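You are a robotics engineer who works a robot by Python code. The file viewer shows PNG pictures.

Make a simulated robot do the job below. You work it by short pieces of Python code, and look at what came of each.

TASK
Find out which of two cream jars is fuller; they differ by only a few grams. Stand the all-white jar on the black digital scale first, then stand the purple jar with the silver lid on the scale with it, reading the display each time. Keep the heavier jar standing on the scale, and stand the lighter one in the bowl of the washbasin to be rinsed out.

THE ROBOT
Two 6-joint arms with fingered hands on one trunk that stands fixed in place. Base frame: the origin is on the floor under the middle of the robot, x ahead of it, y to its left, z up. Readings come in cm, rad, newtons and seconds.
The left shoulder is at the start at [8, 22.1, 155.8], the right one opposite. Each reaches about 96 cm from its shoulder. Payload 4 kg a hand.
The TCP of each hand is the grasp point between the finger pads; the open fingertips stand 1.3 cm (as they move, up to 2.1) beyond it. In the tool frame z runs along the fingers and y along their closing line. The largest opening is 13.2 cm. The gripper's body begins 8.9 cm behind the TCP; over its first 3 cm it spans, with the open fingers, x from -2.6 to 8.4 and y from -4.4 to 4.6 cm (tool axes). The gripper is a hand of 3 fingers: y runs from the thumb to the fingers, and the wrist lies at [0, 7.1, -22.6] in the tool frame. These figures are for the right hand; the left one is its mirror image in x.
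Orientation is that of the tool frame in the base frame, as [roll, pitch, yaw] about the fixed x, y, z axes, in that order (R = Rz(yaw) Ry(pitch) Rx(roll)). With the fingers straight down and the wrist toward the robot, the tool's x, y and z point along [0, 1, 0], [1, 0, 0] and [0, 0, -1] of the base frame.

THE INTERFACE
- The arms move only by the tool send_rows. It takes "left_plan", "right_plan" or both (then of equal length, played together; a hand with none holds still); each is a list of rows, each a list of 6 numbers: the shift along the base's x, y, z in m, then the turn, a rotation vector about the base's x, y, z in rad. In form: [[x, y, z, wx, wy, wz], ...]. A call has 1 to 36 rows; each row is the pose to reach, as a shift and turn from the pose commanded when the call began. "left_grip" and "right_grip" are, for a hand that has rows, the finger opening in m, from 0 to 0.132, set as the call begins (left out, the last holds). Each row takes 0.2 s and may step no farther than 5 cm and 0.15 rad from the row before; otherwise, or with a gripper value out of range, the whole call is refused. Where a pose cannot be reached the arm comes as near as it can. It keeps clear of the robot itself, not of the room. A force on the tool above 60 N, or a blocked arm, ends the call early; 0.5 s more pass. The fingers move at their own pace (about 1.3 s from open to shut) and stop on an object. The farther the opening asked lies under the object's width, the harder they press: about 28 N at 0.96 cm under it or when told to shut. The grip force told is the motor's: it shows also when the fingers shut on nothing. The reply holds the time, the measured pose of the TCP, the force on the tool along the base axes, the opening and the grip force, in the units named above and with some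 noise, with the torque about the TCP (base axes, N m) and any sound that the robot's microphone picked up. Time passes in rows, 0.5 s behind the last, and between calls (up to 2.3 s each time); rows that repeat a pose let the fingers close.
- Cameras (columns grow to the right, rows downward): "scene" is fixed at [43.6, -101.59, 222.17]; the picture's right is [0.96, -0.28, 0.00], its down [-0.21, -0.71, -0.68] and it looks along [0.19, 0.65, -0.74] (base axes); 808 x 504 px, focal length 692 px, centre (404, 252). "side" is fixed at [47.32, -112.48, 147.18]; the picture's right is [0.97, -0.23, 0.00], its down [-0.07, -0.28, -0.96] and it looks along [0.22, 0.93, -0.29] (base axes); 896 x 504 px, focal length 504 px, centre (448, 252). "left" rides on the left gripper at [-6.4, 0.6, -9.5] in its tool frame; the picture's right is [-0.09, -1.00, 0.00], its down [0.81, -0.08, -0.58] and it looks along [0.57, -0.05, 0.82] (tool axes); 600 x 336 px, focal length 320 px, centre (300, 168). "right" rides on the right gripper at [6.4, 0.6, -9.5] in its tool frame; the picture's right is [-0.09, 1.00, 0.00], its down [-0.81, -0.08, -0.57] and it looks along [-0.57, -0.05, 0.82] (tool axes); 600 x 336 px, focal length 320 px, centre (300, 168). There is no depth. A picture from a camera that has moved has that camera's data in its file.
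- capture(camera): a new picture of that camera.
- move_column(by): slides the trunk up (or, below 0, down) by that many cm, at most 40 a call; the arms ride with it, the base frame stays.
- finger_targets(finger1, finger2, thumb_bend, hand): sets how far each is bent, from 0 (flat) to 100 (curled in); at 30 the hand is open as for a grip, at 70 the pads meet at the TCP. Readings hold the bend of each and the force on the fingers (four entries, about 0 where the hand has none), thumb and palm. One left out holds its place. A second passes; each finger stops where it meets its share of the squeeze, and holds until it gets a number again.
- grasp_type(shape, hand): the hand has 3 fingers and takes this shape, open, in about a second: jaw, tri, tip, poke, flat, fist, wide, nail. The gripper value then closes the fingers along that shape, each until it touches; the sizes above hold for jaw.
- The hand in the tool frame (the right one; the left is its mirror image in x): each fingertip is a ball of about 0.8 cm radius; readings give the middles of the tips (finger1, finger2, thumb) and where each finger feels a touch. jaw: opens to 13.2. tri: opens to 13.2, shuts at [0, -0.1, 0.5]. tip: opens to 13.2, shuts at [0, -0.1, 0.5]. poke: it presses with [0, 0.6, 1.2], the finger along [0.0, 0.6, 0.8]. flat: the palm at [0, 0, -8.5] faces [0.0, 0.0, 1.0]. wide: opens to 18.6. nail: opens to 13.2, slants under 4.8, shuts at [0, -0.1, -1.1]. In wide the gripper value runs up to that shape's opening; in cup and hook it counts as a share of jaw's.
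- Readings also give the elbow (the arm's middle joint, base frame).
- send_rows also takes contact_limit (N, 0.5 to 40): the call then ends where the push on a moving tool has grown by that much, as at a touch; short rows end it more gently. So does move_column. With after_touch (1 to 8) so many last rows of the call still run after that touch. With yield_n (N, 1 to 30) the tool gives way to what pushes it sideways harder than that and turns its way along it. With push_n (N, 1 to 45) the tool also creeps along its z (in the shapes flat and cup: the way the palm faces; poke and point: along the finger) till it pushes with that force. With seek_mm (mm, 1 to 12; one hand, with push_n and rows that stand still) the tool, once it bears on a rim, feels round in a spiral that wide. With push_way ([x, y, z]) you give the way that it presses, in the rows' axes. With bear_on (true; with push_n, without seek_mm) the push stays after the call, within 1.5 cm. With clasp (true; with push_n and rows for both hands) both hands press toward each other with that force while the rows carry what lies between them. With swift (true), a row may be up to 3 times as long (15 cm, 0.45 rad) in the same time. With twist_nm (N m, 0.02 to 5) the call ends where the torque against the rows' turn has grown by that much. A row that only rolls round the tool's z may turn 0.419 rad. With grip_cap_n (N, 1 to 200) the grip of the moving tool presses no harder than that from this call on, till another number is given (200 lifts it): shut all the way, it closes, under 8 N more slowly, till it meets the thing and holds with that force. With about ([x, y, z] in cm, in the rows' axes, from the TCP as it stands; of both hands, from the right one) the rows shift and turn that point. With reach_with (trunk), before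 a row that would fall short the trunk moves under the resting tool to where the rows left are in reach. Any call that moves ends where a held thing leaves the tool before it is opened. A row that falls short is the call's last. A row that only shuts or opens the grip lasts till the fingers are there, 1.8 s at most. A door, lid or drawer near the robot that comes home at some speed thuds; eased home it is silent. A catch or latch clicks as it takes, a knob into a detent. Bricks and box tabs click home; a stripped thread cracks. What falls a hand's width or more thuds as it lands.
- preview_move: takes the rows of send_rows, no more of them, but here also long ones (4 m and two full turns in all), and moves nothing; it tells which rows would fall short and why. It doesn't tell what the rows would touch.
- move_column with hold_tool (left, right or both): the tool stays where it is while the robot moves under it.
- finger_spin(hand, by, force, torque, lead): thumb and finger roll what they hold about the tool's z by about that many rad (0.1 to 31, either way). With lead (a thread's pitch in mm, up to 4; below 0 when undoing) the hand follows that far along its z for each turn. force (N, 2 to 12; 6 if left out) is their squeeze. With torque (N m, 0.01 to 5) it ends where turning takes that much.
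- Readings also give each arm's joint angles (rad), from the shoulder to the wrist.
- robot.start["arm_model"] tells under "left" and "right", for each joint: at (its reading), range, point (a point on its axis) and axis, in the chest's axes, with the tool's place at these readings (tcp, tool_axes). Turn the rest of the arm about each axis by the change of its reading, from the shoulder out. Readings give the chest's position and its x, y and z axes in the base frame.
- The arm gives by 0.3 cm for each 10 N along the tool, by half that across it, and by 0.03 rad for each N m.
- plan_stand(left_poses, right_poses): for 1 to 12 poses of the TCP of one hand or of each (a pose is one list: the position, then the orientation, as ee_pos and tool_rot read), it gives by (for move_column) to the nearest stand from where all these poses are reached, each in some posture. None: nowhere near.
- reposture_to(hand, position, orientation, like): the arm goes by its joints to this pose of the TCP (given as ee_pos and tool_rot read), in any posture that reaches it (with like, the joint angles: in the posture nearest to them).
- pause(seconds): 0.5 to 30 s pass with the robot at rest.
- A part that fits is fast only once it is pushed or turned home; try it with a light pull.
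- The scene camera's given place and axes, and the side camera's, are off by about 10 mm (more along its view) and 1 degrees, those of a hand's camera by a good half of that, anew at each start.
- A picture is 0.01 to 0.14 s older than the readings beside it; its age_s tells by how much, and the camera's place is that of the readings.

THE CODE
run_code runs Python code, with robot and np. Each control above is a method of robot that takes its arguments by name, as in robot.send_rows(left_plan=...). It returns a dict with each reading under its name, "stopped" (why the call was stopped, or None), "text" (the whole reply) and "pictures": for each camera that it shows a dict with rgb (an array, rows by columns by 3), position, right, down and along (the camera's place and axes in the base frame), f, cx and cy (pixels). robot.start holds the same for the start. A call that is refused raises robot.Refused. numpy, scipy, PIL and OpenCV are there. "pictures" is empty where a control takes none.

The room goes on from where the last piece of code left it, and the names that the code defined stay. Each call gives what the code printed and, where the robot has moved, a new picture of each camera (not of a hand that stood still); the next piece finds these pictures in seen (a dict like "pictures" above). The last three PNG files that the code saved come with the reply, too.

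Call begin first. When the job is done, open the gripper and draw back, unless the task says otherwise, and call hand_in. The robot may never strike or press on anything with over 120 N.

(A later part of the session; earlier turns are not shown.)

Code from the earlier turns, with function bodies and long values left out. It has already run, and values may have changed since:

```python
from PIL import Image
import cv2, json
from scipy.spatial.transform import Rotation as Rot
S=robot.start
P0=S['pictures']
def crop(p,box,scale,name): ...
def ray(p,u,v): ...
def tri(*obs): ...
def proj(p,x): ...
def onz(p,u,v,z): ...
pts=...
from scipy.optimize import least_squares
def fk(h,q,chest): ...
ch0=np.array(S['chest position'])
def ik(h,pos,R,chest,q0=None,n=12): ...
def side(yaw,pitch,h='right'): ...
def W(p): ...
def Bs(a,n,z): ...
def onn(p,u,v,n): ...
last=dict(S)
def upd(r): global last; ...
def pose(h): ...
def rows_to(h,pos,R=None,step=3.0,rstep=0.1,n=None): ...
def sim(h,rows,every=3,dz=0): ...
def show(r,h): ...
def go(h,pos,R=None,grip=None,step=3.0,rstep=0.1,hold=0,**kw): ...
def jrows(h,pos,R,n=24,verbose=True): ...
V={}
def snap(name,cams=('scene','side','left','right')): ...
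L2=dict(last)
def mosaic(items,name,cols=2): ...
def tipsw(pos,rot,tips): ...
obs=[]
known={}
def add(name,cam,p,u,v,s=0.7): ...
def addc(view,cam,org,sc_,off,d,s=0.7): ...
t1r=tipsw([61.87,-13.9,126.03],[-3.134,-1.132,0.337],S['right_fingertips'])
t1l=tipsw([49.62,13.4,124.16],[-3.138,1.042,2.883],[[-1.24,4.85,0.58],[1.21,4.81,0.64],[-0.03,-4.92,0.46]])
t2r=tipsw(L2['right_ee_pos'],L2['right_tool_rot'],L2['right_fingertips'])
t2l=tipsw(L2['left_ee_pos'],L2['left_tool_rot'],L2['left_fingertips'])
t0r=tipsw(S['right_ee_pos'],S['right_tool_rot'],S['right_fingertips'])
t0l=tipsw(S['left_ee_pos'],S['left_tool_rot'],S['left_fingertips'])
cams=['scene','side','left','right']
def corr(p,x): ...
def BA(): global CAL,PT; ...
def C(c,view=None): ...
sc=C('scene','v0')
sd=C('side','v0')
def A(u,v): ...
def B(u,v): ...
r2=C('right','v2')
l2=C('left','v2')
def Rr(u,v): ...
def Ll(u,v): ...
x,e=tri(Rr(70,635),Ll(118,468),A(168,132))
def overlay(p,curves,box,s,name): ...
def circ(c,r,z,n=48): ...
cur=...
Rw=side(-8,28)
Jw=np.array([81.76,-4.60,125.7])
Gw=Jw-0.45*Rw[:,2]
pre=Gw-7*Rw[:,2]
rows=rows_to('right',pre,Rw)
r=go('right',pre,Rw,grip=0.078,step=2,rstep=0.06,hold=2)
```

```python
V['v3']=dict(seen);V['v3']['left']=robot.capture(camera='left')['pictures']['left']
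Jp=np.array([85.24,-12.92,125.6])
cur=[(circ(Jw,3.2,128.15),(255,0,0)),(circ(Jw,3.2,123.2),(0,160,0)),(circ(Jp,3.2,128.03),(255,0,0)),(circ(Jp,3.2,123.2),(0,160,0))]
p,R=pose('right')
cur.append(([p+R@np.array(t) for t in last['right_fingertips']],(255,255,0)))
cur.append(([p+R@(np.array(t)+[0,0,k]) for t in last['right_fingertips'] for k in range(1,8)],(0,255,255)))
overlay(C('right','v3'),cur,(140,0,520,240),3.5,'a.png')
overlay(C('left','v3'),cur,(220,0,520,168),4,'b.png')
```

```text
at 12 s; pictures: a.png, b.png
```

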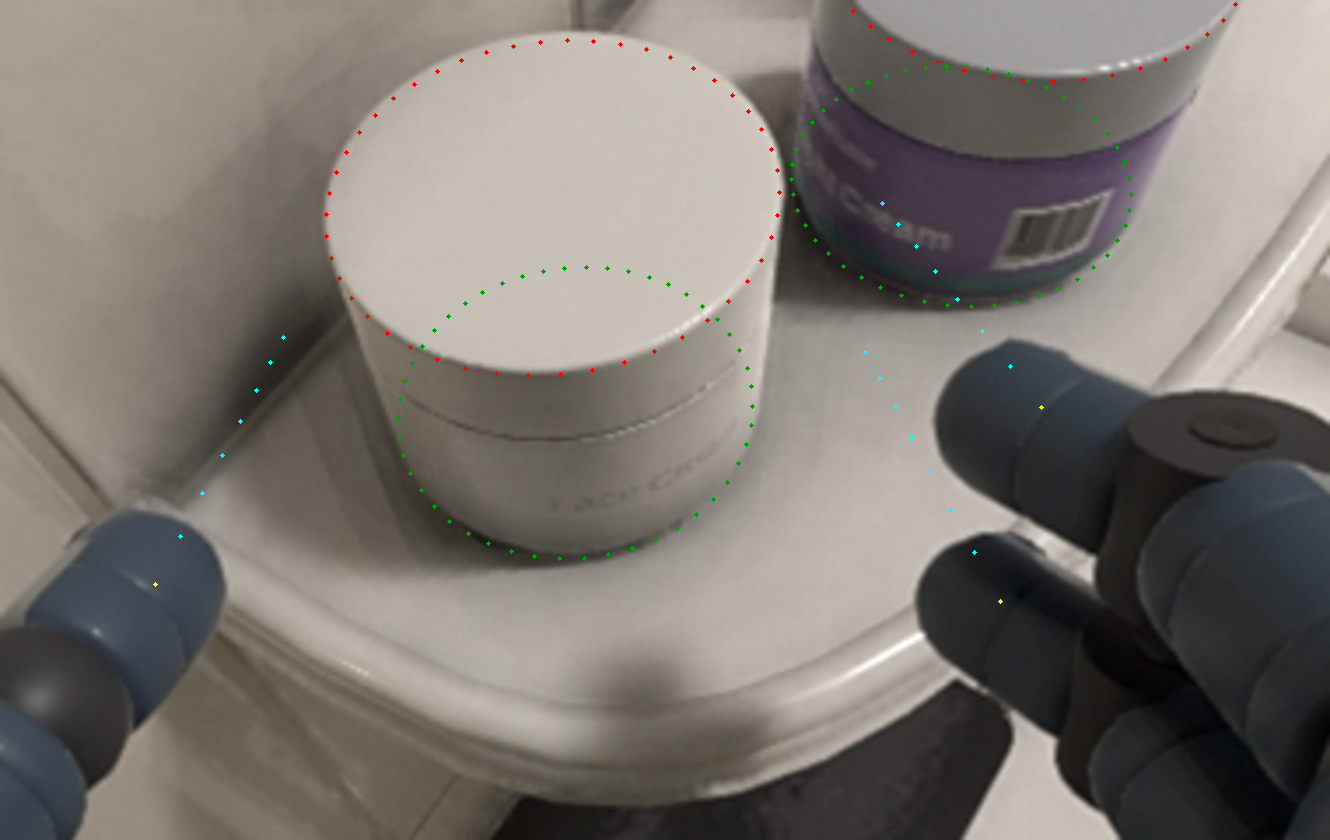

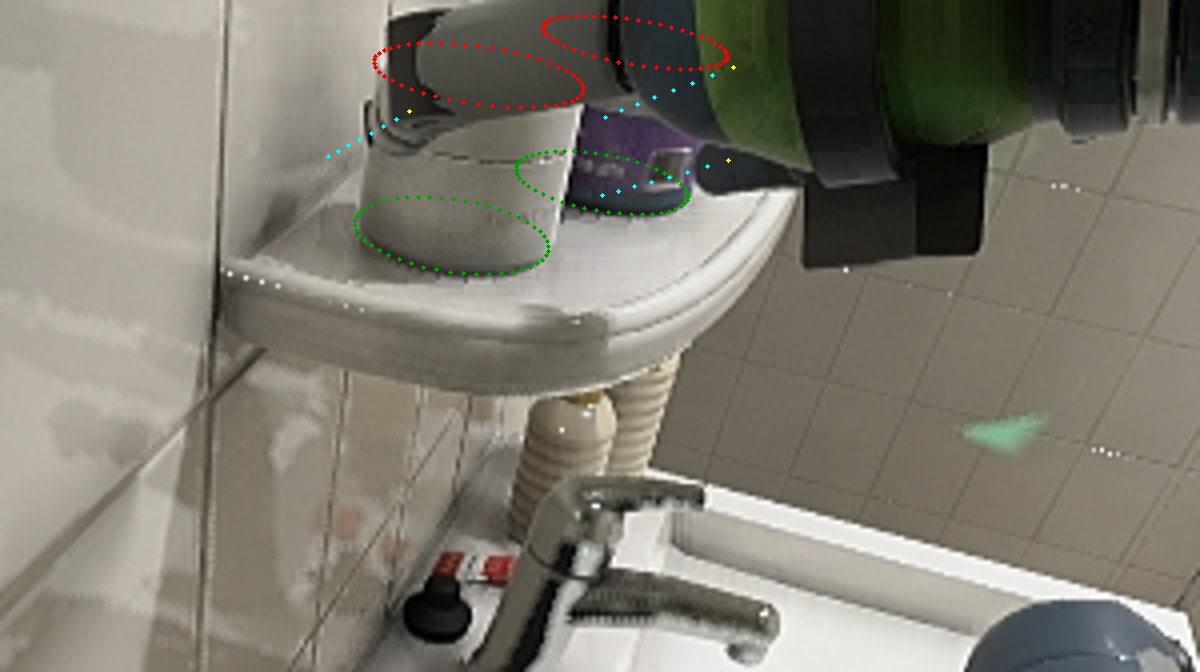

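```python
Gw=Gw+np.array([0.1,0.0,0.05])
r=go('right',Gw,Rw,step=0.6,contact_limit=4,hold=1)
print(r['right_finger forces'],r['right_fingertips'])
crop(robot.capture(camera='left')['pictures']['left'],(220,0,520,168),4,'b.png')
crop(robot.capture(camera='side')['pictures']['side'],(400,140,600,250),6,'c.png')
```

```text
right t 15.4 stop None pos [81.5, -4.34, 125.83] W [ 62.3  52.7 125.8] rot [-3.133, -1.085, -0.147] F [-0.1, 0.3, 0.0] grip 7.73 0.0 q [-0.25, 0.513, 0.0, 1.511, 0.45, -0.89, 1.468] chest [0.22, -0.01, 155.78]
[0.1, 0.0, 0.1, 0.1, 0.1, 0.0] [[1.19, 4.72, 0.55], [-1.22, 4.61, 0.52], [-0.01, -4.85, 0.37]]
at 15 s; pictures: scene, right, side, b.png, c.png
```

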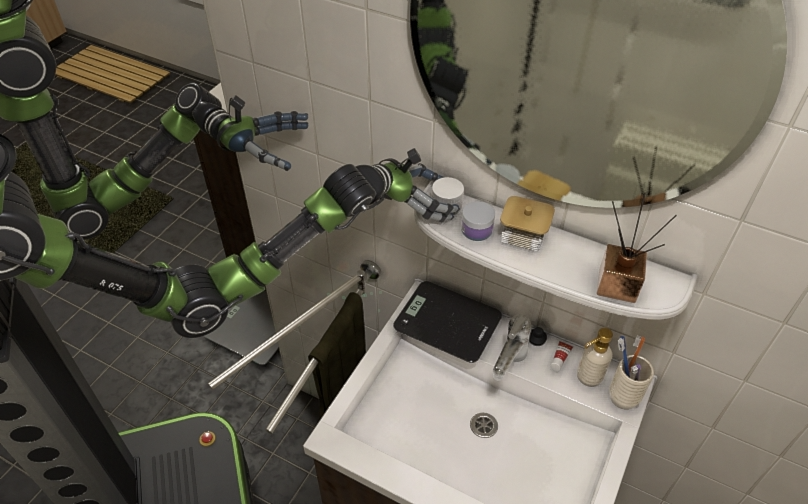

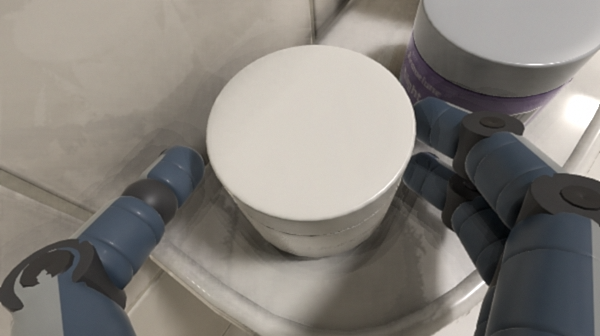

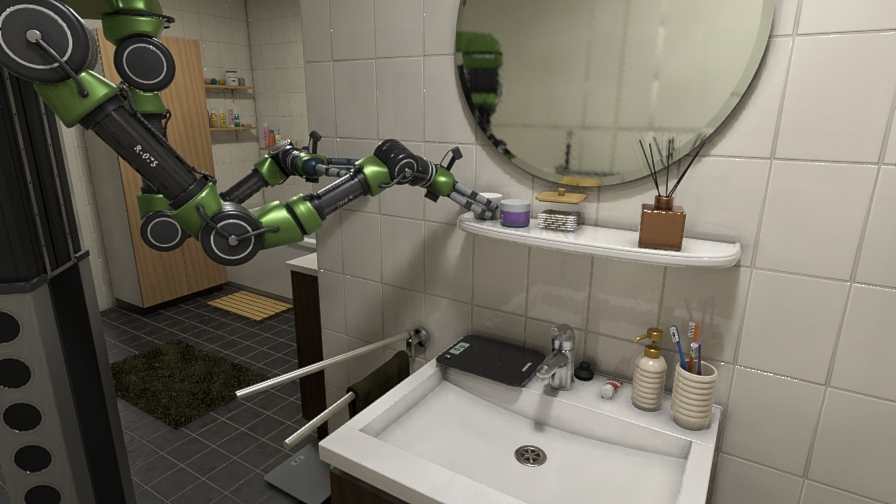

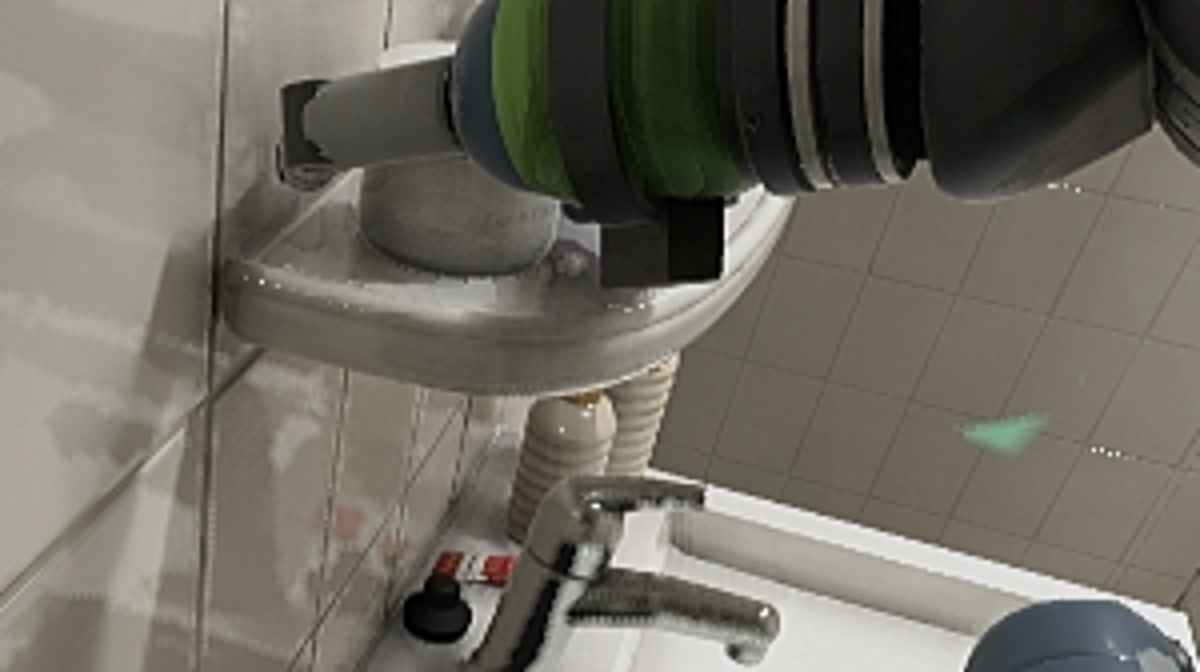

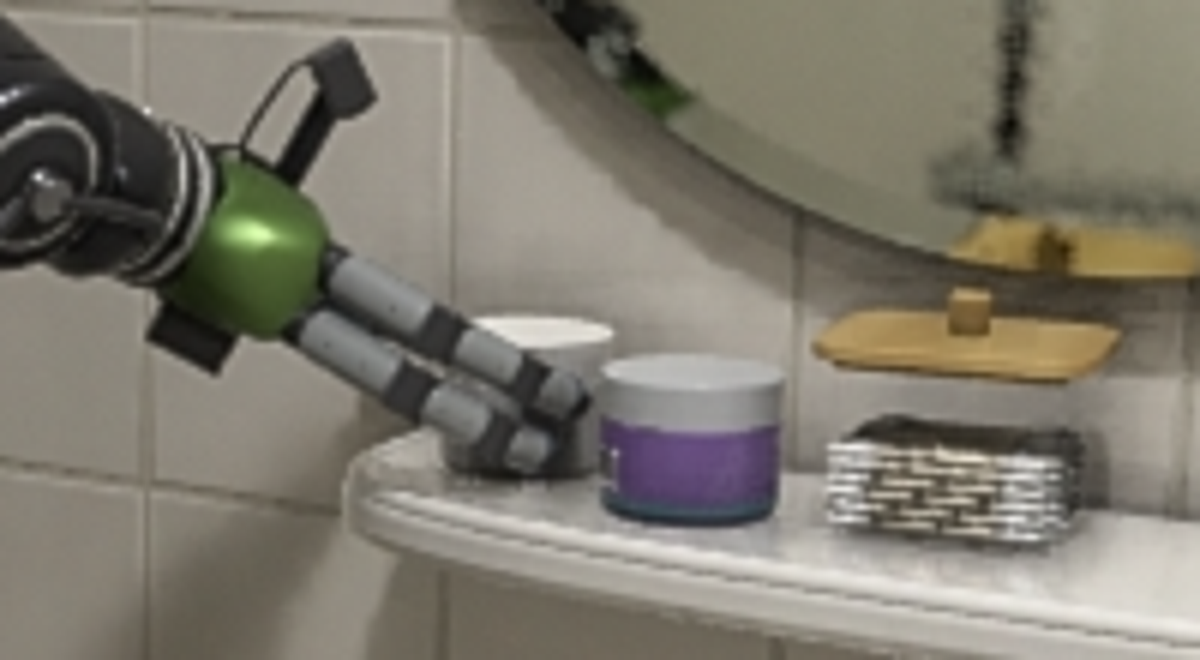

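```python
r=upd(robot.send_rows(right_plan=[[0.0005,-0.0015,0,0,0,0]]*7,right_grip=0.045,grip_cap_n=15))
show(r,'right');print(r['text'])
```

```text
right t 16.9 stop None pos [81.46, -4.64, 126.14] W [ 62.5  52.4 126.1] rot [-3.135, -1.085, -0.146] F [-0.4, 0.2, 0.9] grip 5.79 15.3 q [-0.246, 0.513, 0.0, 1.515, 0.452, -0.895, 1.466] chest [0.23, -0.01, 155.78]
time_s: 16.9
left_ee_pos: [54.27, 13.72, 132.05]
left_tool_rot: [-3.094, 1.487, 2.753]
left_wrist_force: [0.3, 0.3, -0.6]
left_mean force: [0.01, -0.02, -0.02]
left_moment: [0.01, 0.01, -0.02]
left_grip_width: 13.15
left_grasp_force: 0.0
left_shape: jaw
left_bend: [30.0, 30.0, 28.0]
left_finger forces: [0.0, 0.0, 0.0, 0.0, 0.0, 0.0]
left_fingertips: [[-1.18, 7.37, 0.46], [1.23, 7.38, 0.5], [-0.04, -7.53, 0.43]]
left_joint angles: [0.258, -0.129, 0.0, 2.29, 1.419, -1.457, 0.658]
left_elbow: [6.85, 21.67, 118.34]
right_ee_pos: [81.46, -4.64, 126.14]
right_tool_rot: [-3.135, -1.085, -0.146]
right_wrist_force: [-0.4, 0.2, 0.9]
right_mean force: [-0.24, 0.08, -0.02]
right_moment: [-0.04, -0.01, -0.03]
right_grip_width: 5.79
right_grasp_force: 15.3
right_shape: jaw
right_bend: [52.0, 52.0, 52.0]
right_finger forces: [7.6, 7.3, 0.1, 0.1, 14.9, 0.1]
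right_fingertips: [[1.22, 3.78, 0.43], [-1.22, 3.76, 0.55], [-0.04, -3.73, 0.45]]
right_touch: [[1.22, 3.23, 0.38], [-1.14, 3.33, 0.6], [0.08, -3.09, 0.39]]
right_joint angles: [-0.246, 0.513, 0.0, 1.515, 0.452, -0.895, 1.466]
right_elbow: [29.07, -16.98, 125.26]
right joints allow a turn about the tool's z of: [0.698, -5.061]
trunk travel left (down, up): [-81.1, 2.9]
chest position: [0.23, -0.01, 155.78]
chest axes: [[1.0, 0.0, -0.0023], [0.0, 1.0, -0.0004], [0.0023, 0.0004, 1.0]]
at 17 s; pictures: scene, right, side
```

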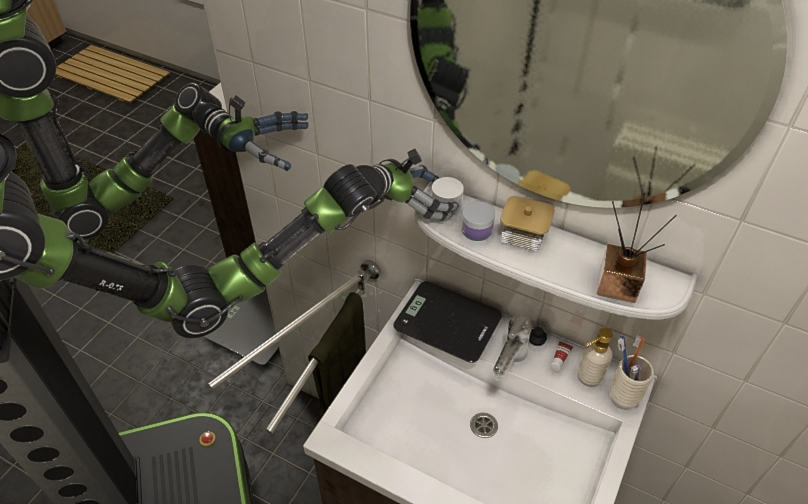

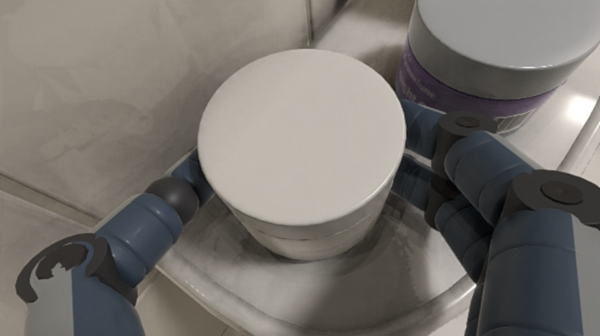

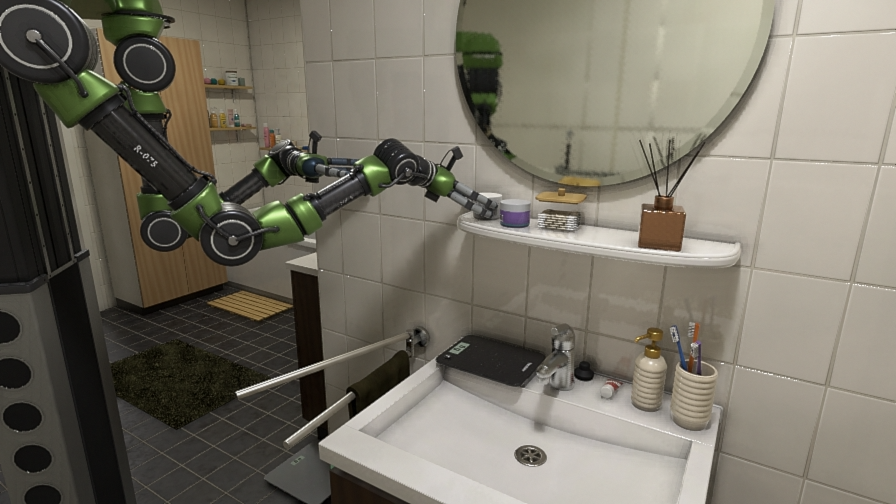

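```python
V['gw']=dict(seen)
p,R=pose('right');grasp_w=(p.copy(),R.copy())
r=go('right',p+[-0.3,0,3.5],step=0.8,hold=3)
print(r.get('right_mean force'),r['right_finger forces'])
if r['stopped'] is None and r['right_grasp_force']>10:
    r=go('right',[70,-6,130],step=1.5,hold=3)
    print(r.get('right_mean force'),r['right_finger forces'])
```

```text
right t 18.6 stop None pos [81.16, -4.52, 129.57] W [ 62.2  52.3 129.6] rot [-3.132, -1.085, -0.149] F [0.0, 0.2, -1.7] grip 5.79 15.4 q [-0.248, 0.539, 0.0, 1.578, 0.422, -0.977, 1.515] chest [0.26, -0.01, 155.78]
[0.18, 0.41, -1.81] [7.4, 7.1, 0.0, 0.1, 14.8, 0.0]
right t 20.9 stop None pos [69.96, -6.19, 129.99] W [ 55.2  43.4 130. ] rot [-3.135, -1.086, -0.146] F [0.1, 0.4, -1.8] grip 5.79 15.2 q [-0.278, 0.286, 0.0, 2.005, 0.356, -1.129, 1.616] chest [0.21, -0.03, 155.78]
[-0.26, -0.1, -1.31] [7.6, 7.1, 0.0, 0.1, 14.8, 0.1]
at 21 s; pictures: scene, right, side
```

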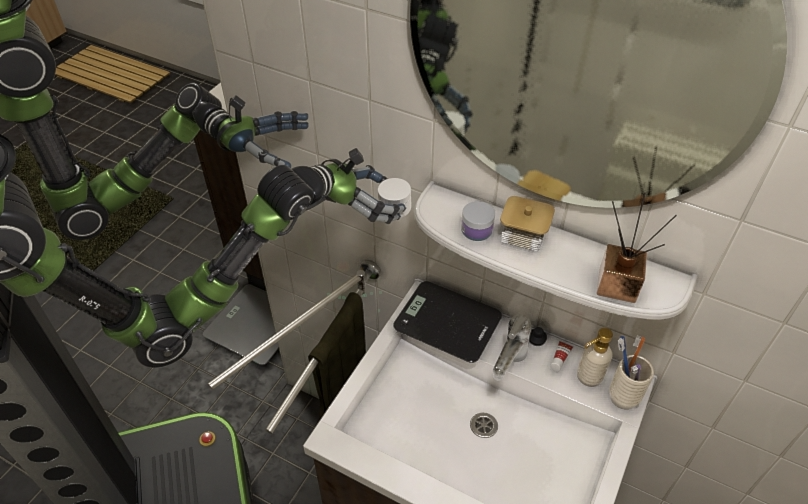

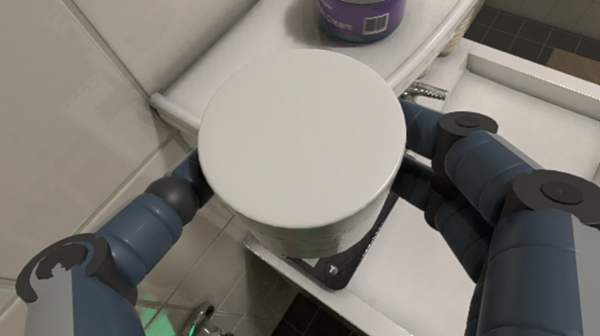

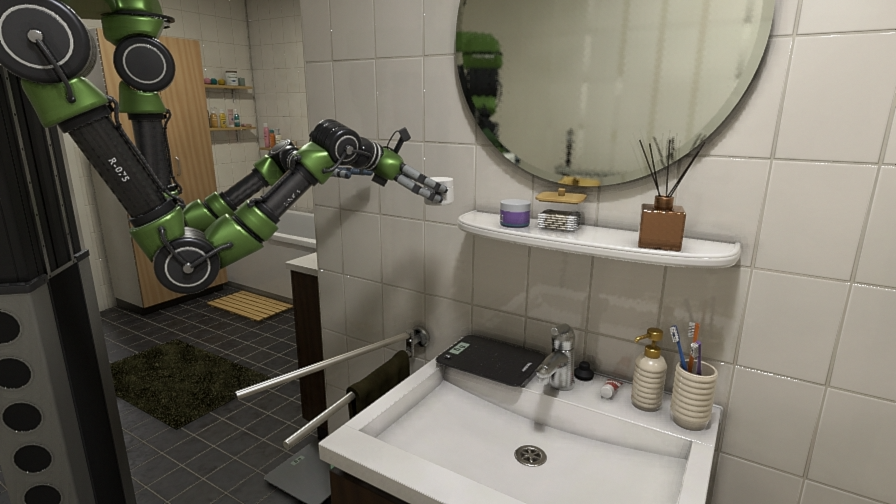

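```python
def yawed(R,yaw_deg):
    z=R[:,2];cur=np.arctan2(z[1],z[0])
    return Rot.from_rotvec([0,0,np.radians(yaw_deg)-cur]).as_matrix()@R
Rs=yawed(grasp_w[1],10)
for dz in [-10,-14,-18]:
  for pos in [Bs(64.3,51.3,93.6),Bs(72.7,46.5,93.6),Bs(58,34,102)]:
    ch=ch0+[0,0,dz]
    s=ik('right',pos,Rs,ch,q0=last['right_joint angles'],n=1)
    print(dz,W(pos),[(q.round(2),fk('right',q,ch)[2][3].round(),fk('right',q,ch)[2][5].round()) for q in s])
r=go('right',Bs(58,33,128),Rs,step=2,rstep=0.06)
```

```text
-10 [64.2 51.3 93.6] [(array([-0.09,  0.58,  0.  ,  0.74,  1.31, -0.81,  0.32]), array([ 32., -20., 116.]), array([ 64., -17., 104.]))]
-10 [72.6 46.5 93.6] [(array([ 0.07,  0.77,  0.  ,  0.37,  1.42, -0.93,  0.06]), array([ 37., -24., 122.]), array([ 66., -26., 104.]))]
-10 [ 58.  34. 102.] [(array([ 0.09,  0.03,  0.  ,  1.76,  1.05, -1.16,  0.77]), array([ 13., -22., 108.]), array([ 47., -25., 113.]))]
-14 [64.2 51.3 93.6] [(array([-0.09,  0.53,  0.  ,  0.95,  1.17, -0.86,  0.52]), array([ 30., -20., 111.]), array([ 64., -17., 104.]))]
-14 [72.6 46.5 93.6] [(array([ 0.07,  0.65,  0.  ,  0.74,  1.26, -0.98,  0.35]), array([ 34., -24., 114.]), array([ 66., -26., 104.]))]
-14 [ 58.  34. 102.] [(array([ 0.09,  0.05,  0.  ,  1.86,  1.01, -1.22,  0.88]), array([ 14., -23., 105.]), array([ 47., -25., 113.]))]
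-18 [64.2 51.3 93.6] [(array([-0.09,  0.51,  0.  ,  1.1 ,  1.08, -0.92,  0.67]), array([ 29., -20., 107.]), array([ 64., -17., 104.]))]
-18 [72.6 46.5 93.6] [(array([ 0.07,  0.61,  0.  ,  0.93,  1.17, -1.03,  0.51]), array([ 32., -24., 109.]), array([ 66., -26., 104.]))]
-18 [ 58.  34. 102.] [(array([ 0.09,  0.08,  0.  ,  1.95,  0.98, -1.29,  0.98]), array([ 15., -23., 101.]), array([ 47., -25., 113.]))]
right t 23.4 stop None pos [64.87, -15.44, 128.05] W [ 57.8  33.2 128. ] rot [-3.134, -1.083, 0.166] F [0.5, 0.6, -1.5] grip 5.8 15.5 q [0.099, 0.162, 0.0, 2.114, 0.944, -1.436, 1.18] chest [0.16, -0.09, 155.78]
at 23 s; pictures: scene, right, side
```

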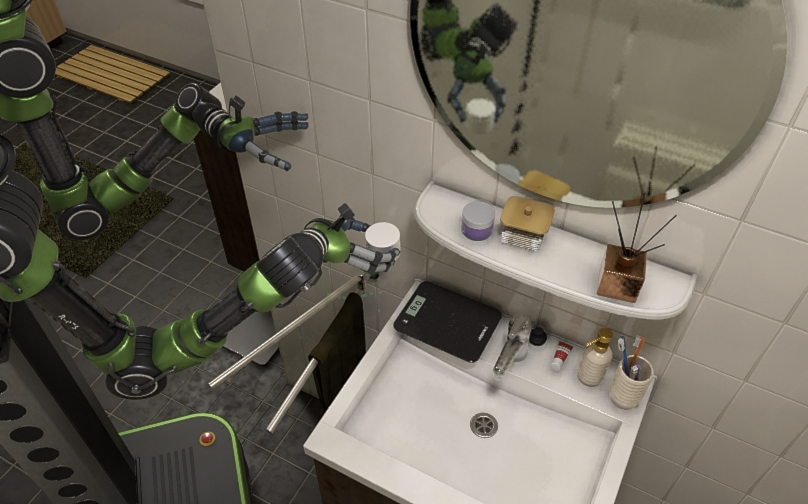

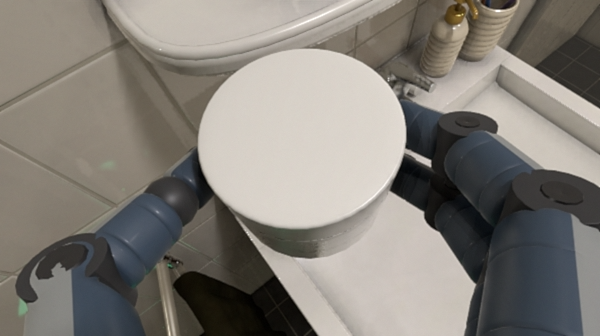

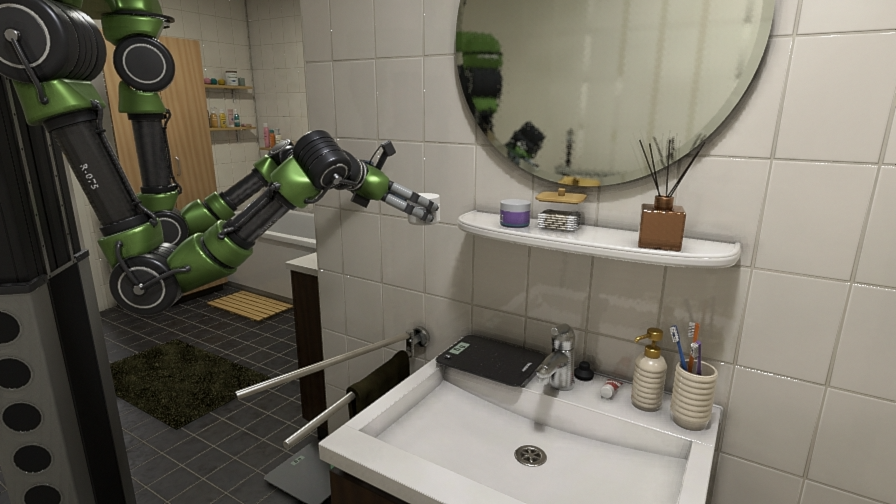

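```python
r=upd(robot.move_column(by=-14));show(r,'right');show(r,'left')
r=go('right',Bs(60,36,101),Rs,step=2)
Tw=Bs(64.4,51.0,0)-0.4*np.array([np.cos(np.radians(10)),np.sin(np.radians(10)),0])
if r['stopped'] is None:
    r=go('right',Tw+[0,0,96.5],Rs,step=1.5,hold=2)
V['v4']={c:robot.capture(camera=c)['pictures'][c] for c in cams}
crop(V['v4']['left'],(150,0,550,336),3,'a.png')
```

```text
right t 25.5 stop None pos [64.9, -15.54, 114.22] W [ 57.9  33.1 114.2] rot [-3.134, -1.083, 0.166] F [0.4, -0.2, -2.8] grip 5.8 14.6 q [0.101, 0.164, 0.0, 2.115, 0.944, -1.438, 1.182] chest [0.26, 0.01, 141.77]
left t 25.5 stop None pos [54.26, 13.8, 118.08] W [ 30.   47.2 118.1] rot [-3.115, 1.487, 2.732] F [0.5, -0.1, 0.8] grip 13.15 0.1 q [0.258, -0.126, 0.0, 2.29, 1.419, -1.457, 0.661] chest [0.26, 0.01, 141.77]
right t 28.3 stop None pos [68.49, -14.98, 100.79] W [ 60.1  36.  100.8] rot [-3.134, -1.083, 0.166] F [0.1, 0.7, -2.3] grip 5.8 14.9 q [0.08, 0.117, 0.0, 1.751, 1.023, -1.192, 0.84] chest [0.29, -0.02, 141.81]
right t 31.1 stop None pos [81.24, -6.88, 96.55] W [63.9 50.6 96.6] rot [-3.134, -1.083, 0.166] F [-0.1, -0.3, -1.4] grip 5.8 15.4 q [-0.086, 0.471, 0.0, 1.129, 1.082, -0.916, 0.667] chest [0.37, 0.02, 141.79]
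at 31 s; pictures: scene, right, left, side, a.png
```

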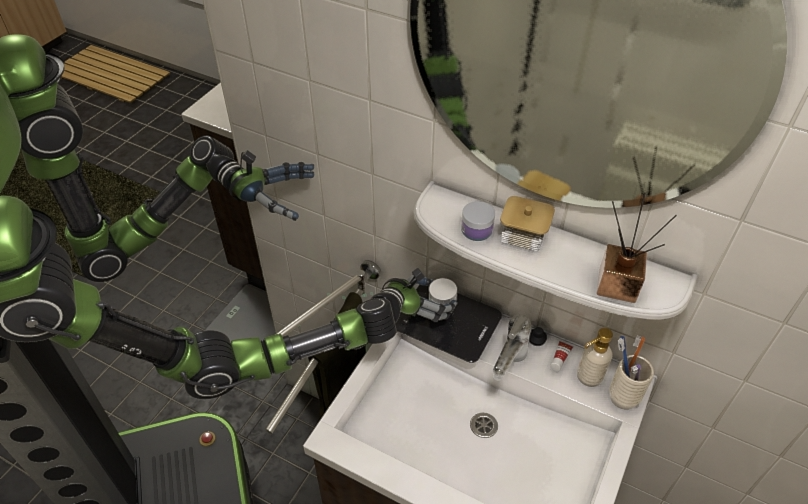

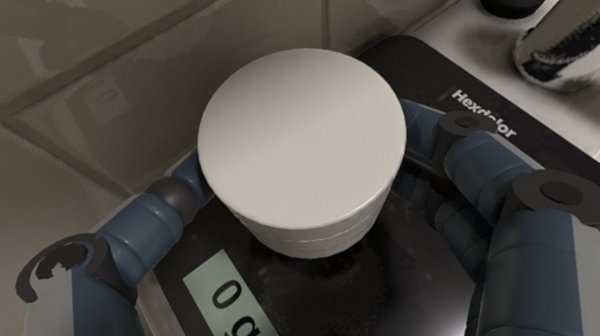

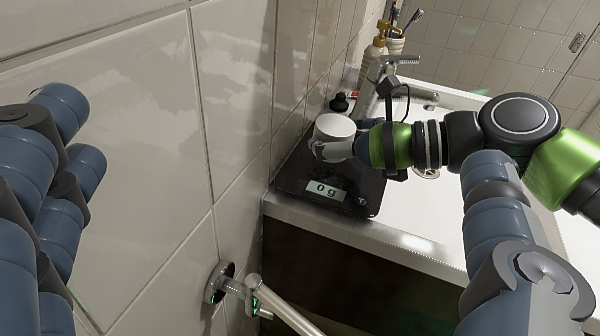

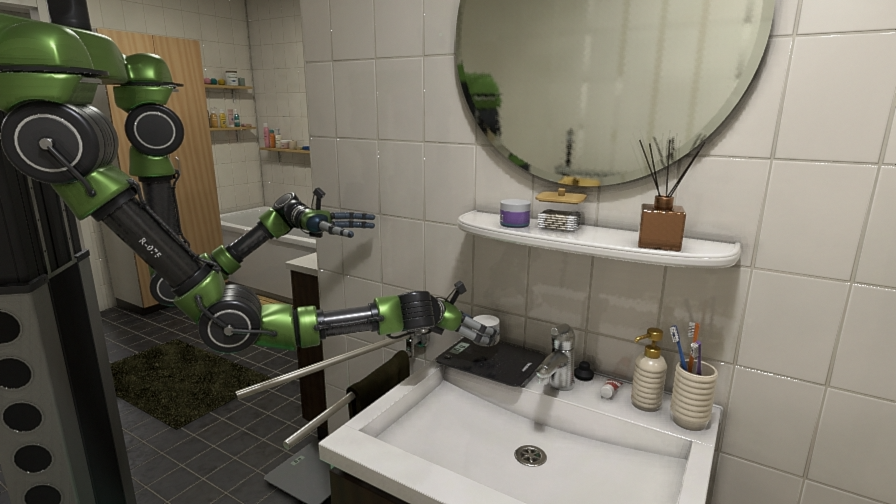

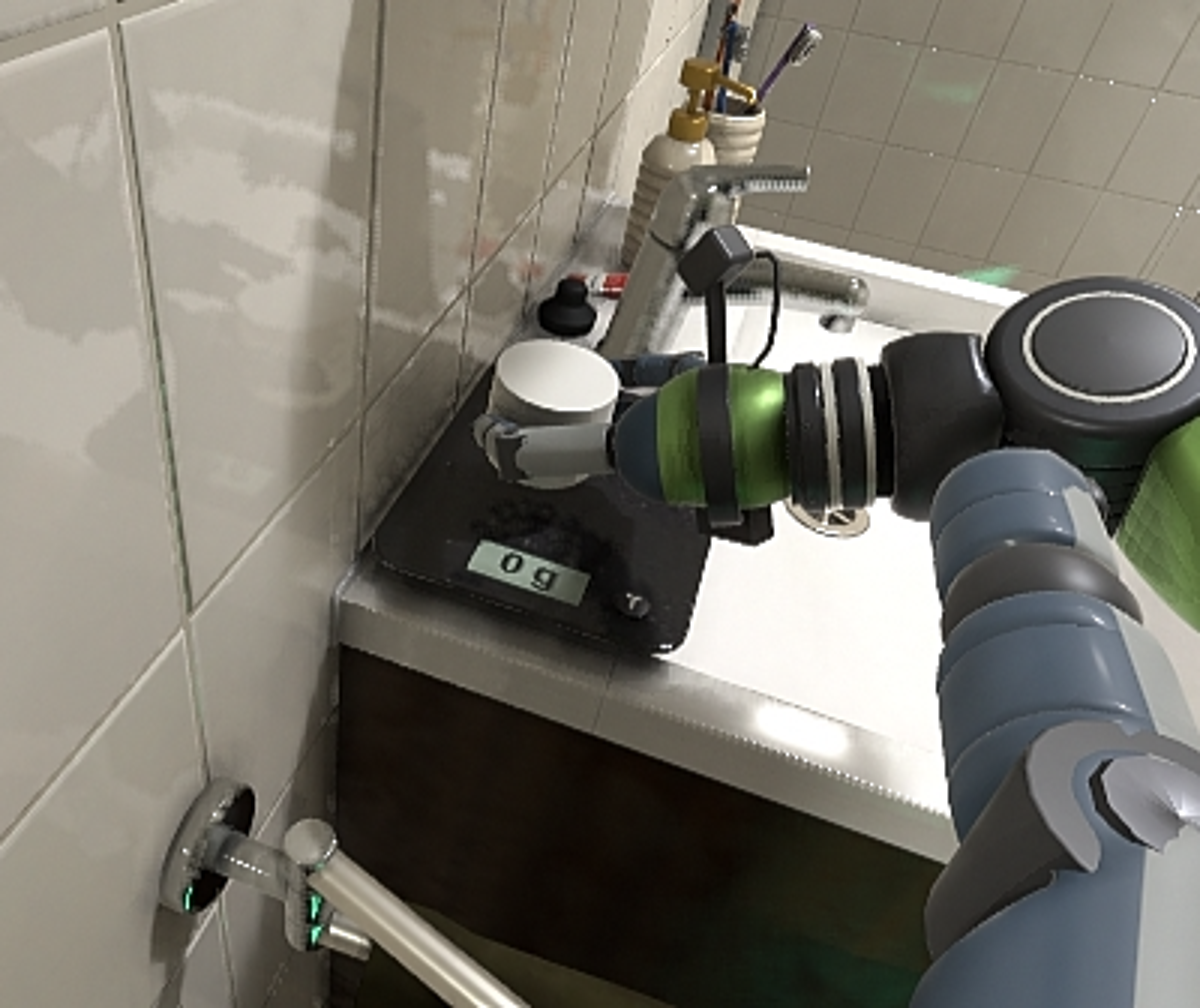

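```python
p,R=pose('right')
rows=[[0,0,-z/100,0,0,0] for z in [0.5,1.0,1.5,2.0]+list(np.arange(2.15,3.9,0.12))]
r=upd(robot.send_rows(right_plan=rows,contact_limit=2.5));show(r,'right')
print(r['right_finger forces'],r['right_moment'])
crop(robot.capture(camera='left')['pictures']['left'],(260,90,420,230),6,'a.png')
crop(robot.capture(camera='side')['pictures']['side'],(400,280,580,400),6,'b.png')
```

```text
right t 34.6 stop stopped in row 15 (right hand): the force on the tool changed by as much as was asked; the commanded pose now lies on the row's line, as far along as the tool got pos [81.19, -6.99, 93.43] W [63.9 50.5 93.4] rot [-3.129, -1.083, 0.162] F [0.5, 0.1, 0.1] grip 5.8 14.8 q [-0.084, 0.485, 0.0, 1.018, 1.154, -0.876, 0.555] chest [0.35, 0.03, 141.79]
[7.0, 7.8, 0.0, 0.0, 14.9, 0.1] [0.06, 0.02, -0.02]
at 35 s; pictures: scene, right, side, a.png, b.png
```

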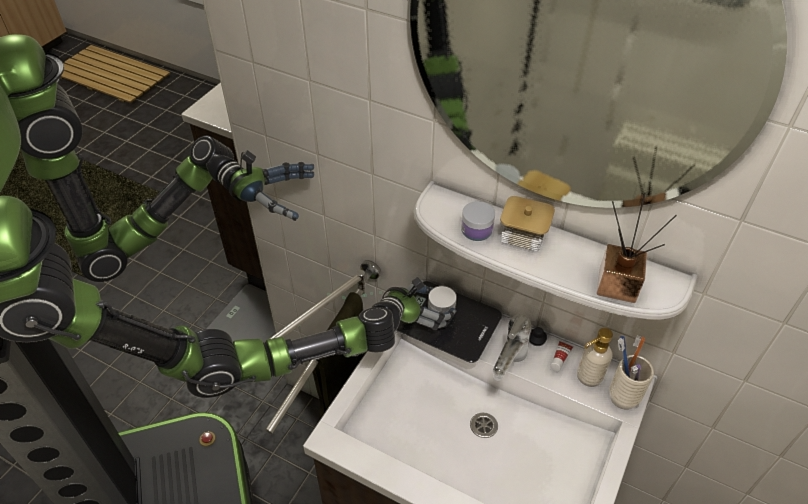

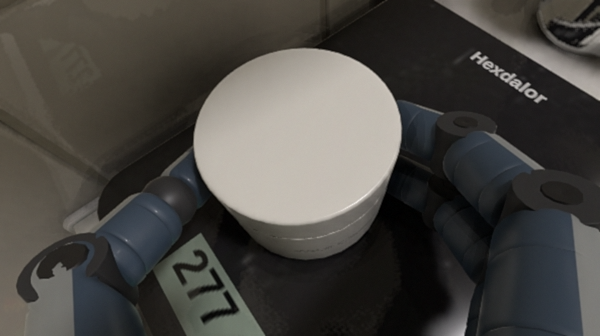

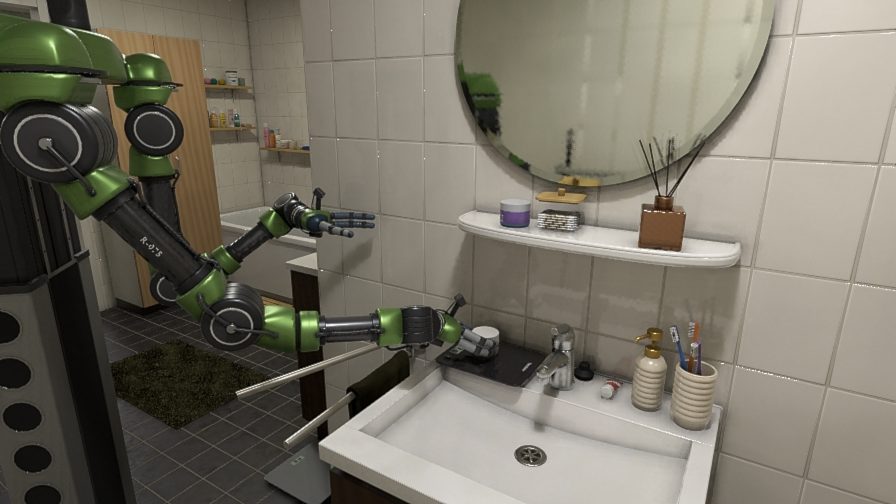

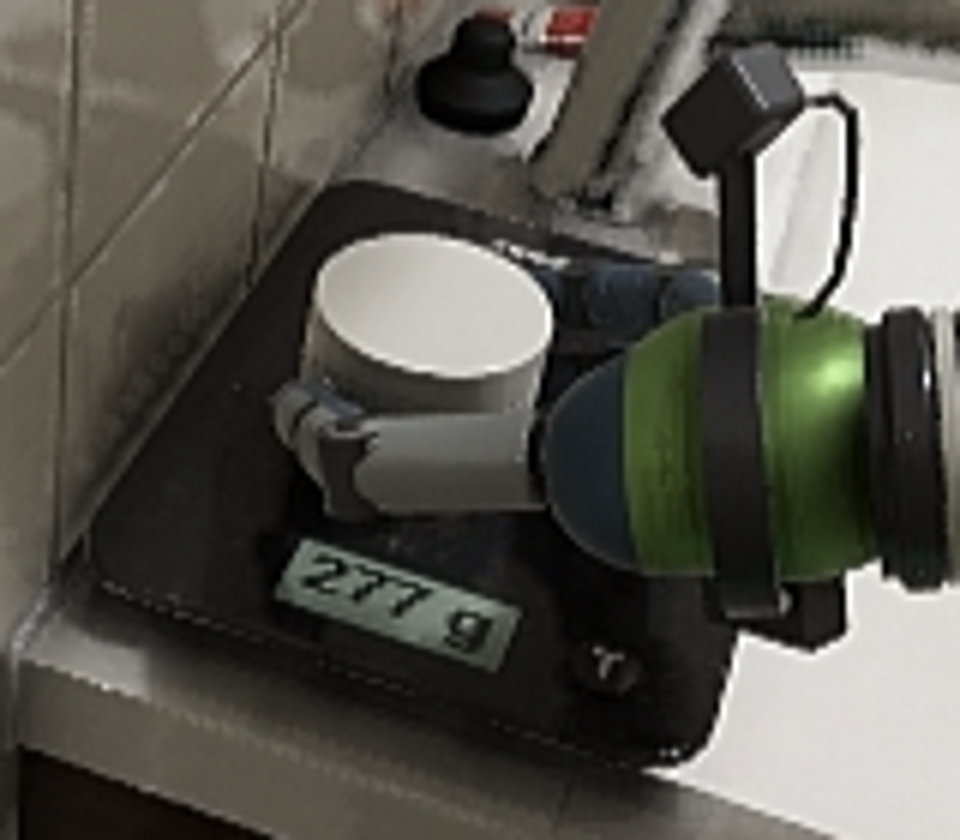

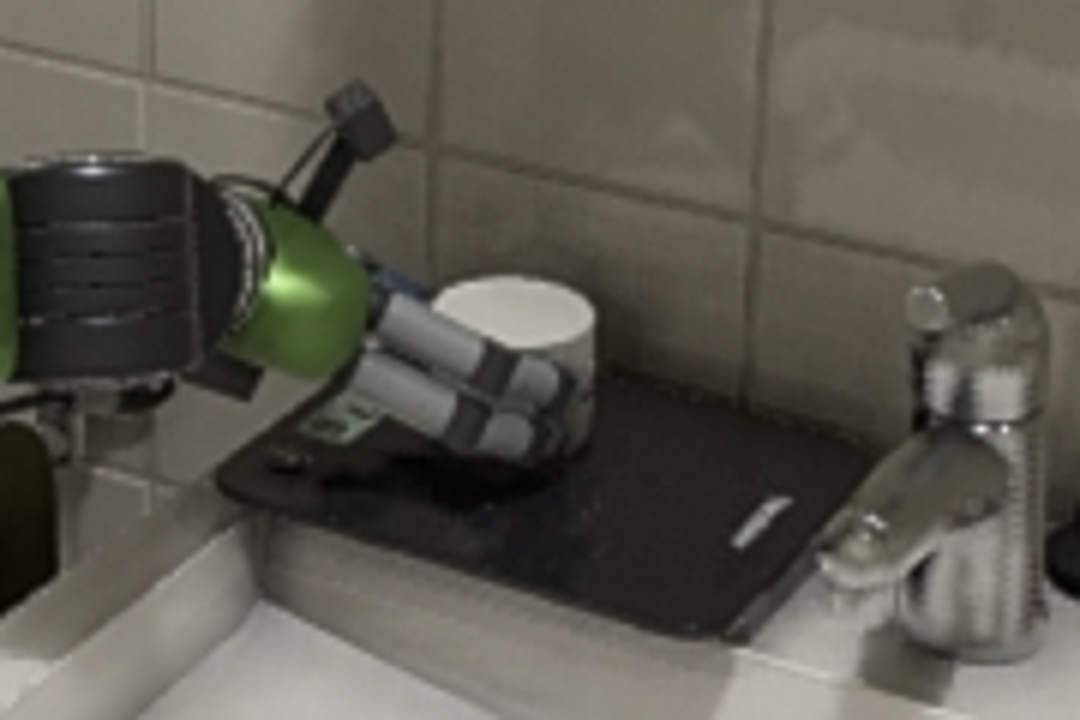

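```python
r=upd(robot.send_rows(right_plan=[[0]*6]*5,right_grip=0.086));show(r,'right')
p,R=pose('right')
r=go('right',p-8*R[:,2]+[0,0,0.5],step=1.0)
r=upd(robot.pause(seconds=2))
V['w1']={c:robot.capture(camera=c)['pictures'][c] for c in cams}
r=upd(robot.pause(seconds=1.5))
V['w1b']={c:robot.capture(camera=c)['pictures'][c] for c in ['left','right']}
mosaic([(V['w1']['left'],(260,100,400,230),5),(V['w1b']['left'],(260,100,400,230),5)],'a.png')
crop(V['w1b']['right'],(100,0,500,336),3,'b.png')
```

```text
right t 36.6 stop None pos [81.27, -7.0, 93.57] W [64.  50.6 93.6] rot [-3.136, -1.085, 0.167] F [0.2, -0.1, -0.4] grip 8.53 0.1 q [-0.086, 0.489, 0.0, 1.011, 1.154, -0.874, 0.552] chest [0.35, 0.03, 141.79]
right t 38.9 stop None pos [74.24, -8.23, 97.82] W [59.7 44.9 97.8] rot [-3.136, -1.085, 0.167] F [-0.4, -0.7, 0.3] grip 8.53 0.0 q [-0.072, 0.26, 0.0, 1.477, 1.004, -0.998, 0.801] chest [0.21, -0.0, 141.79]
at 42 s; pictures: scene, right, side, a.png, b.png
```

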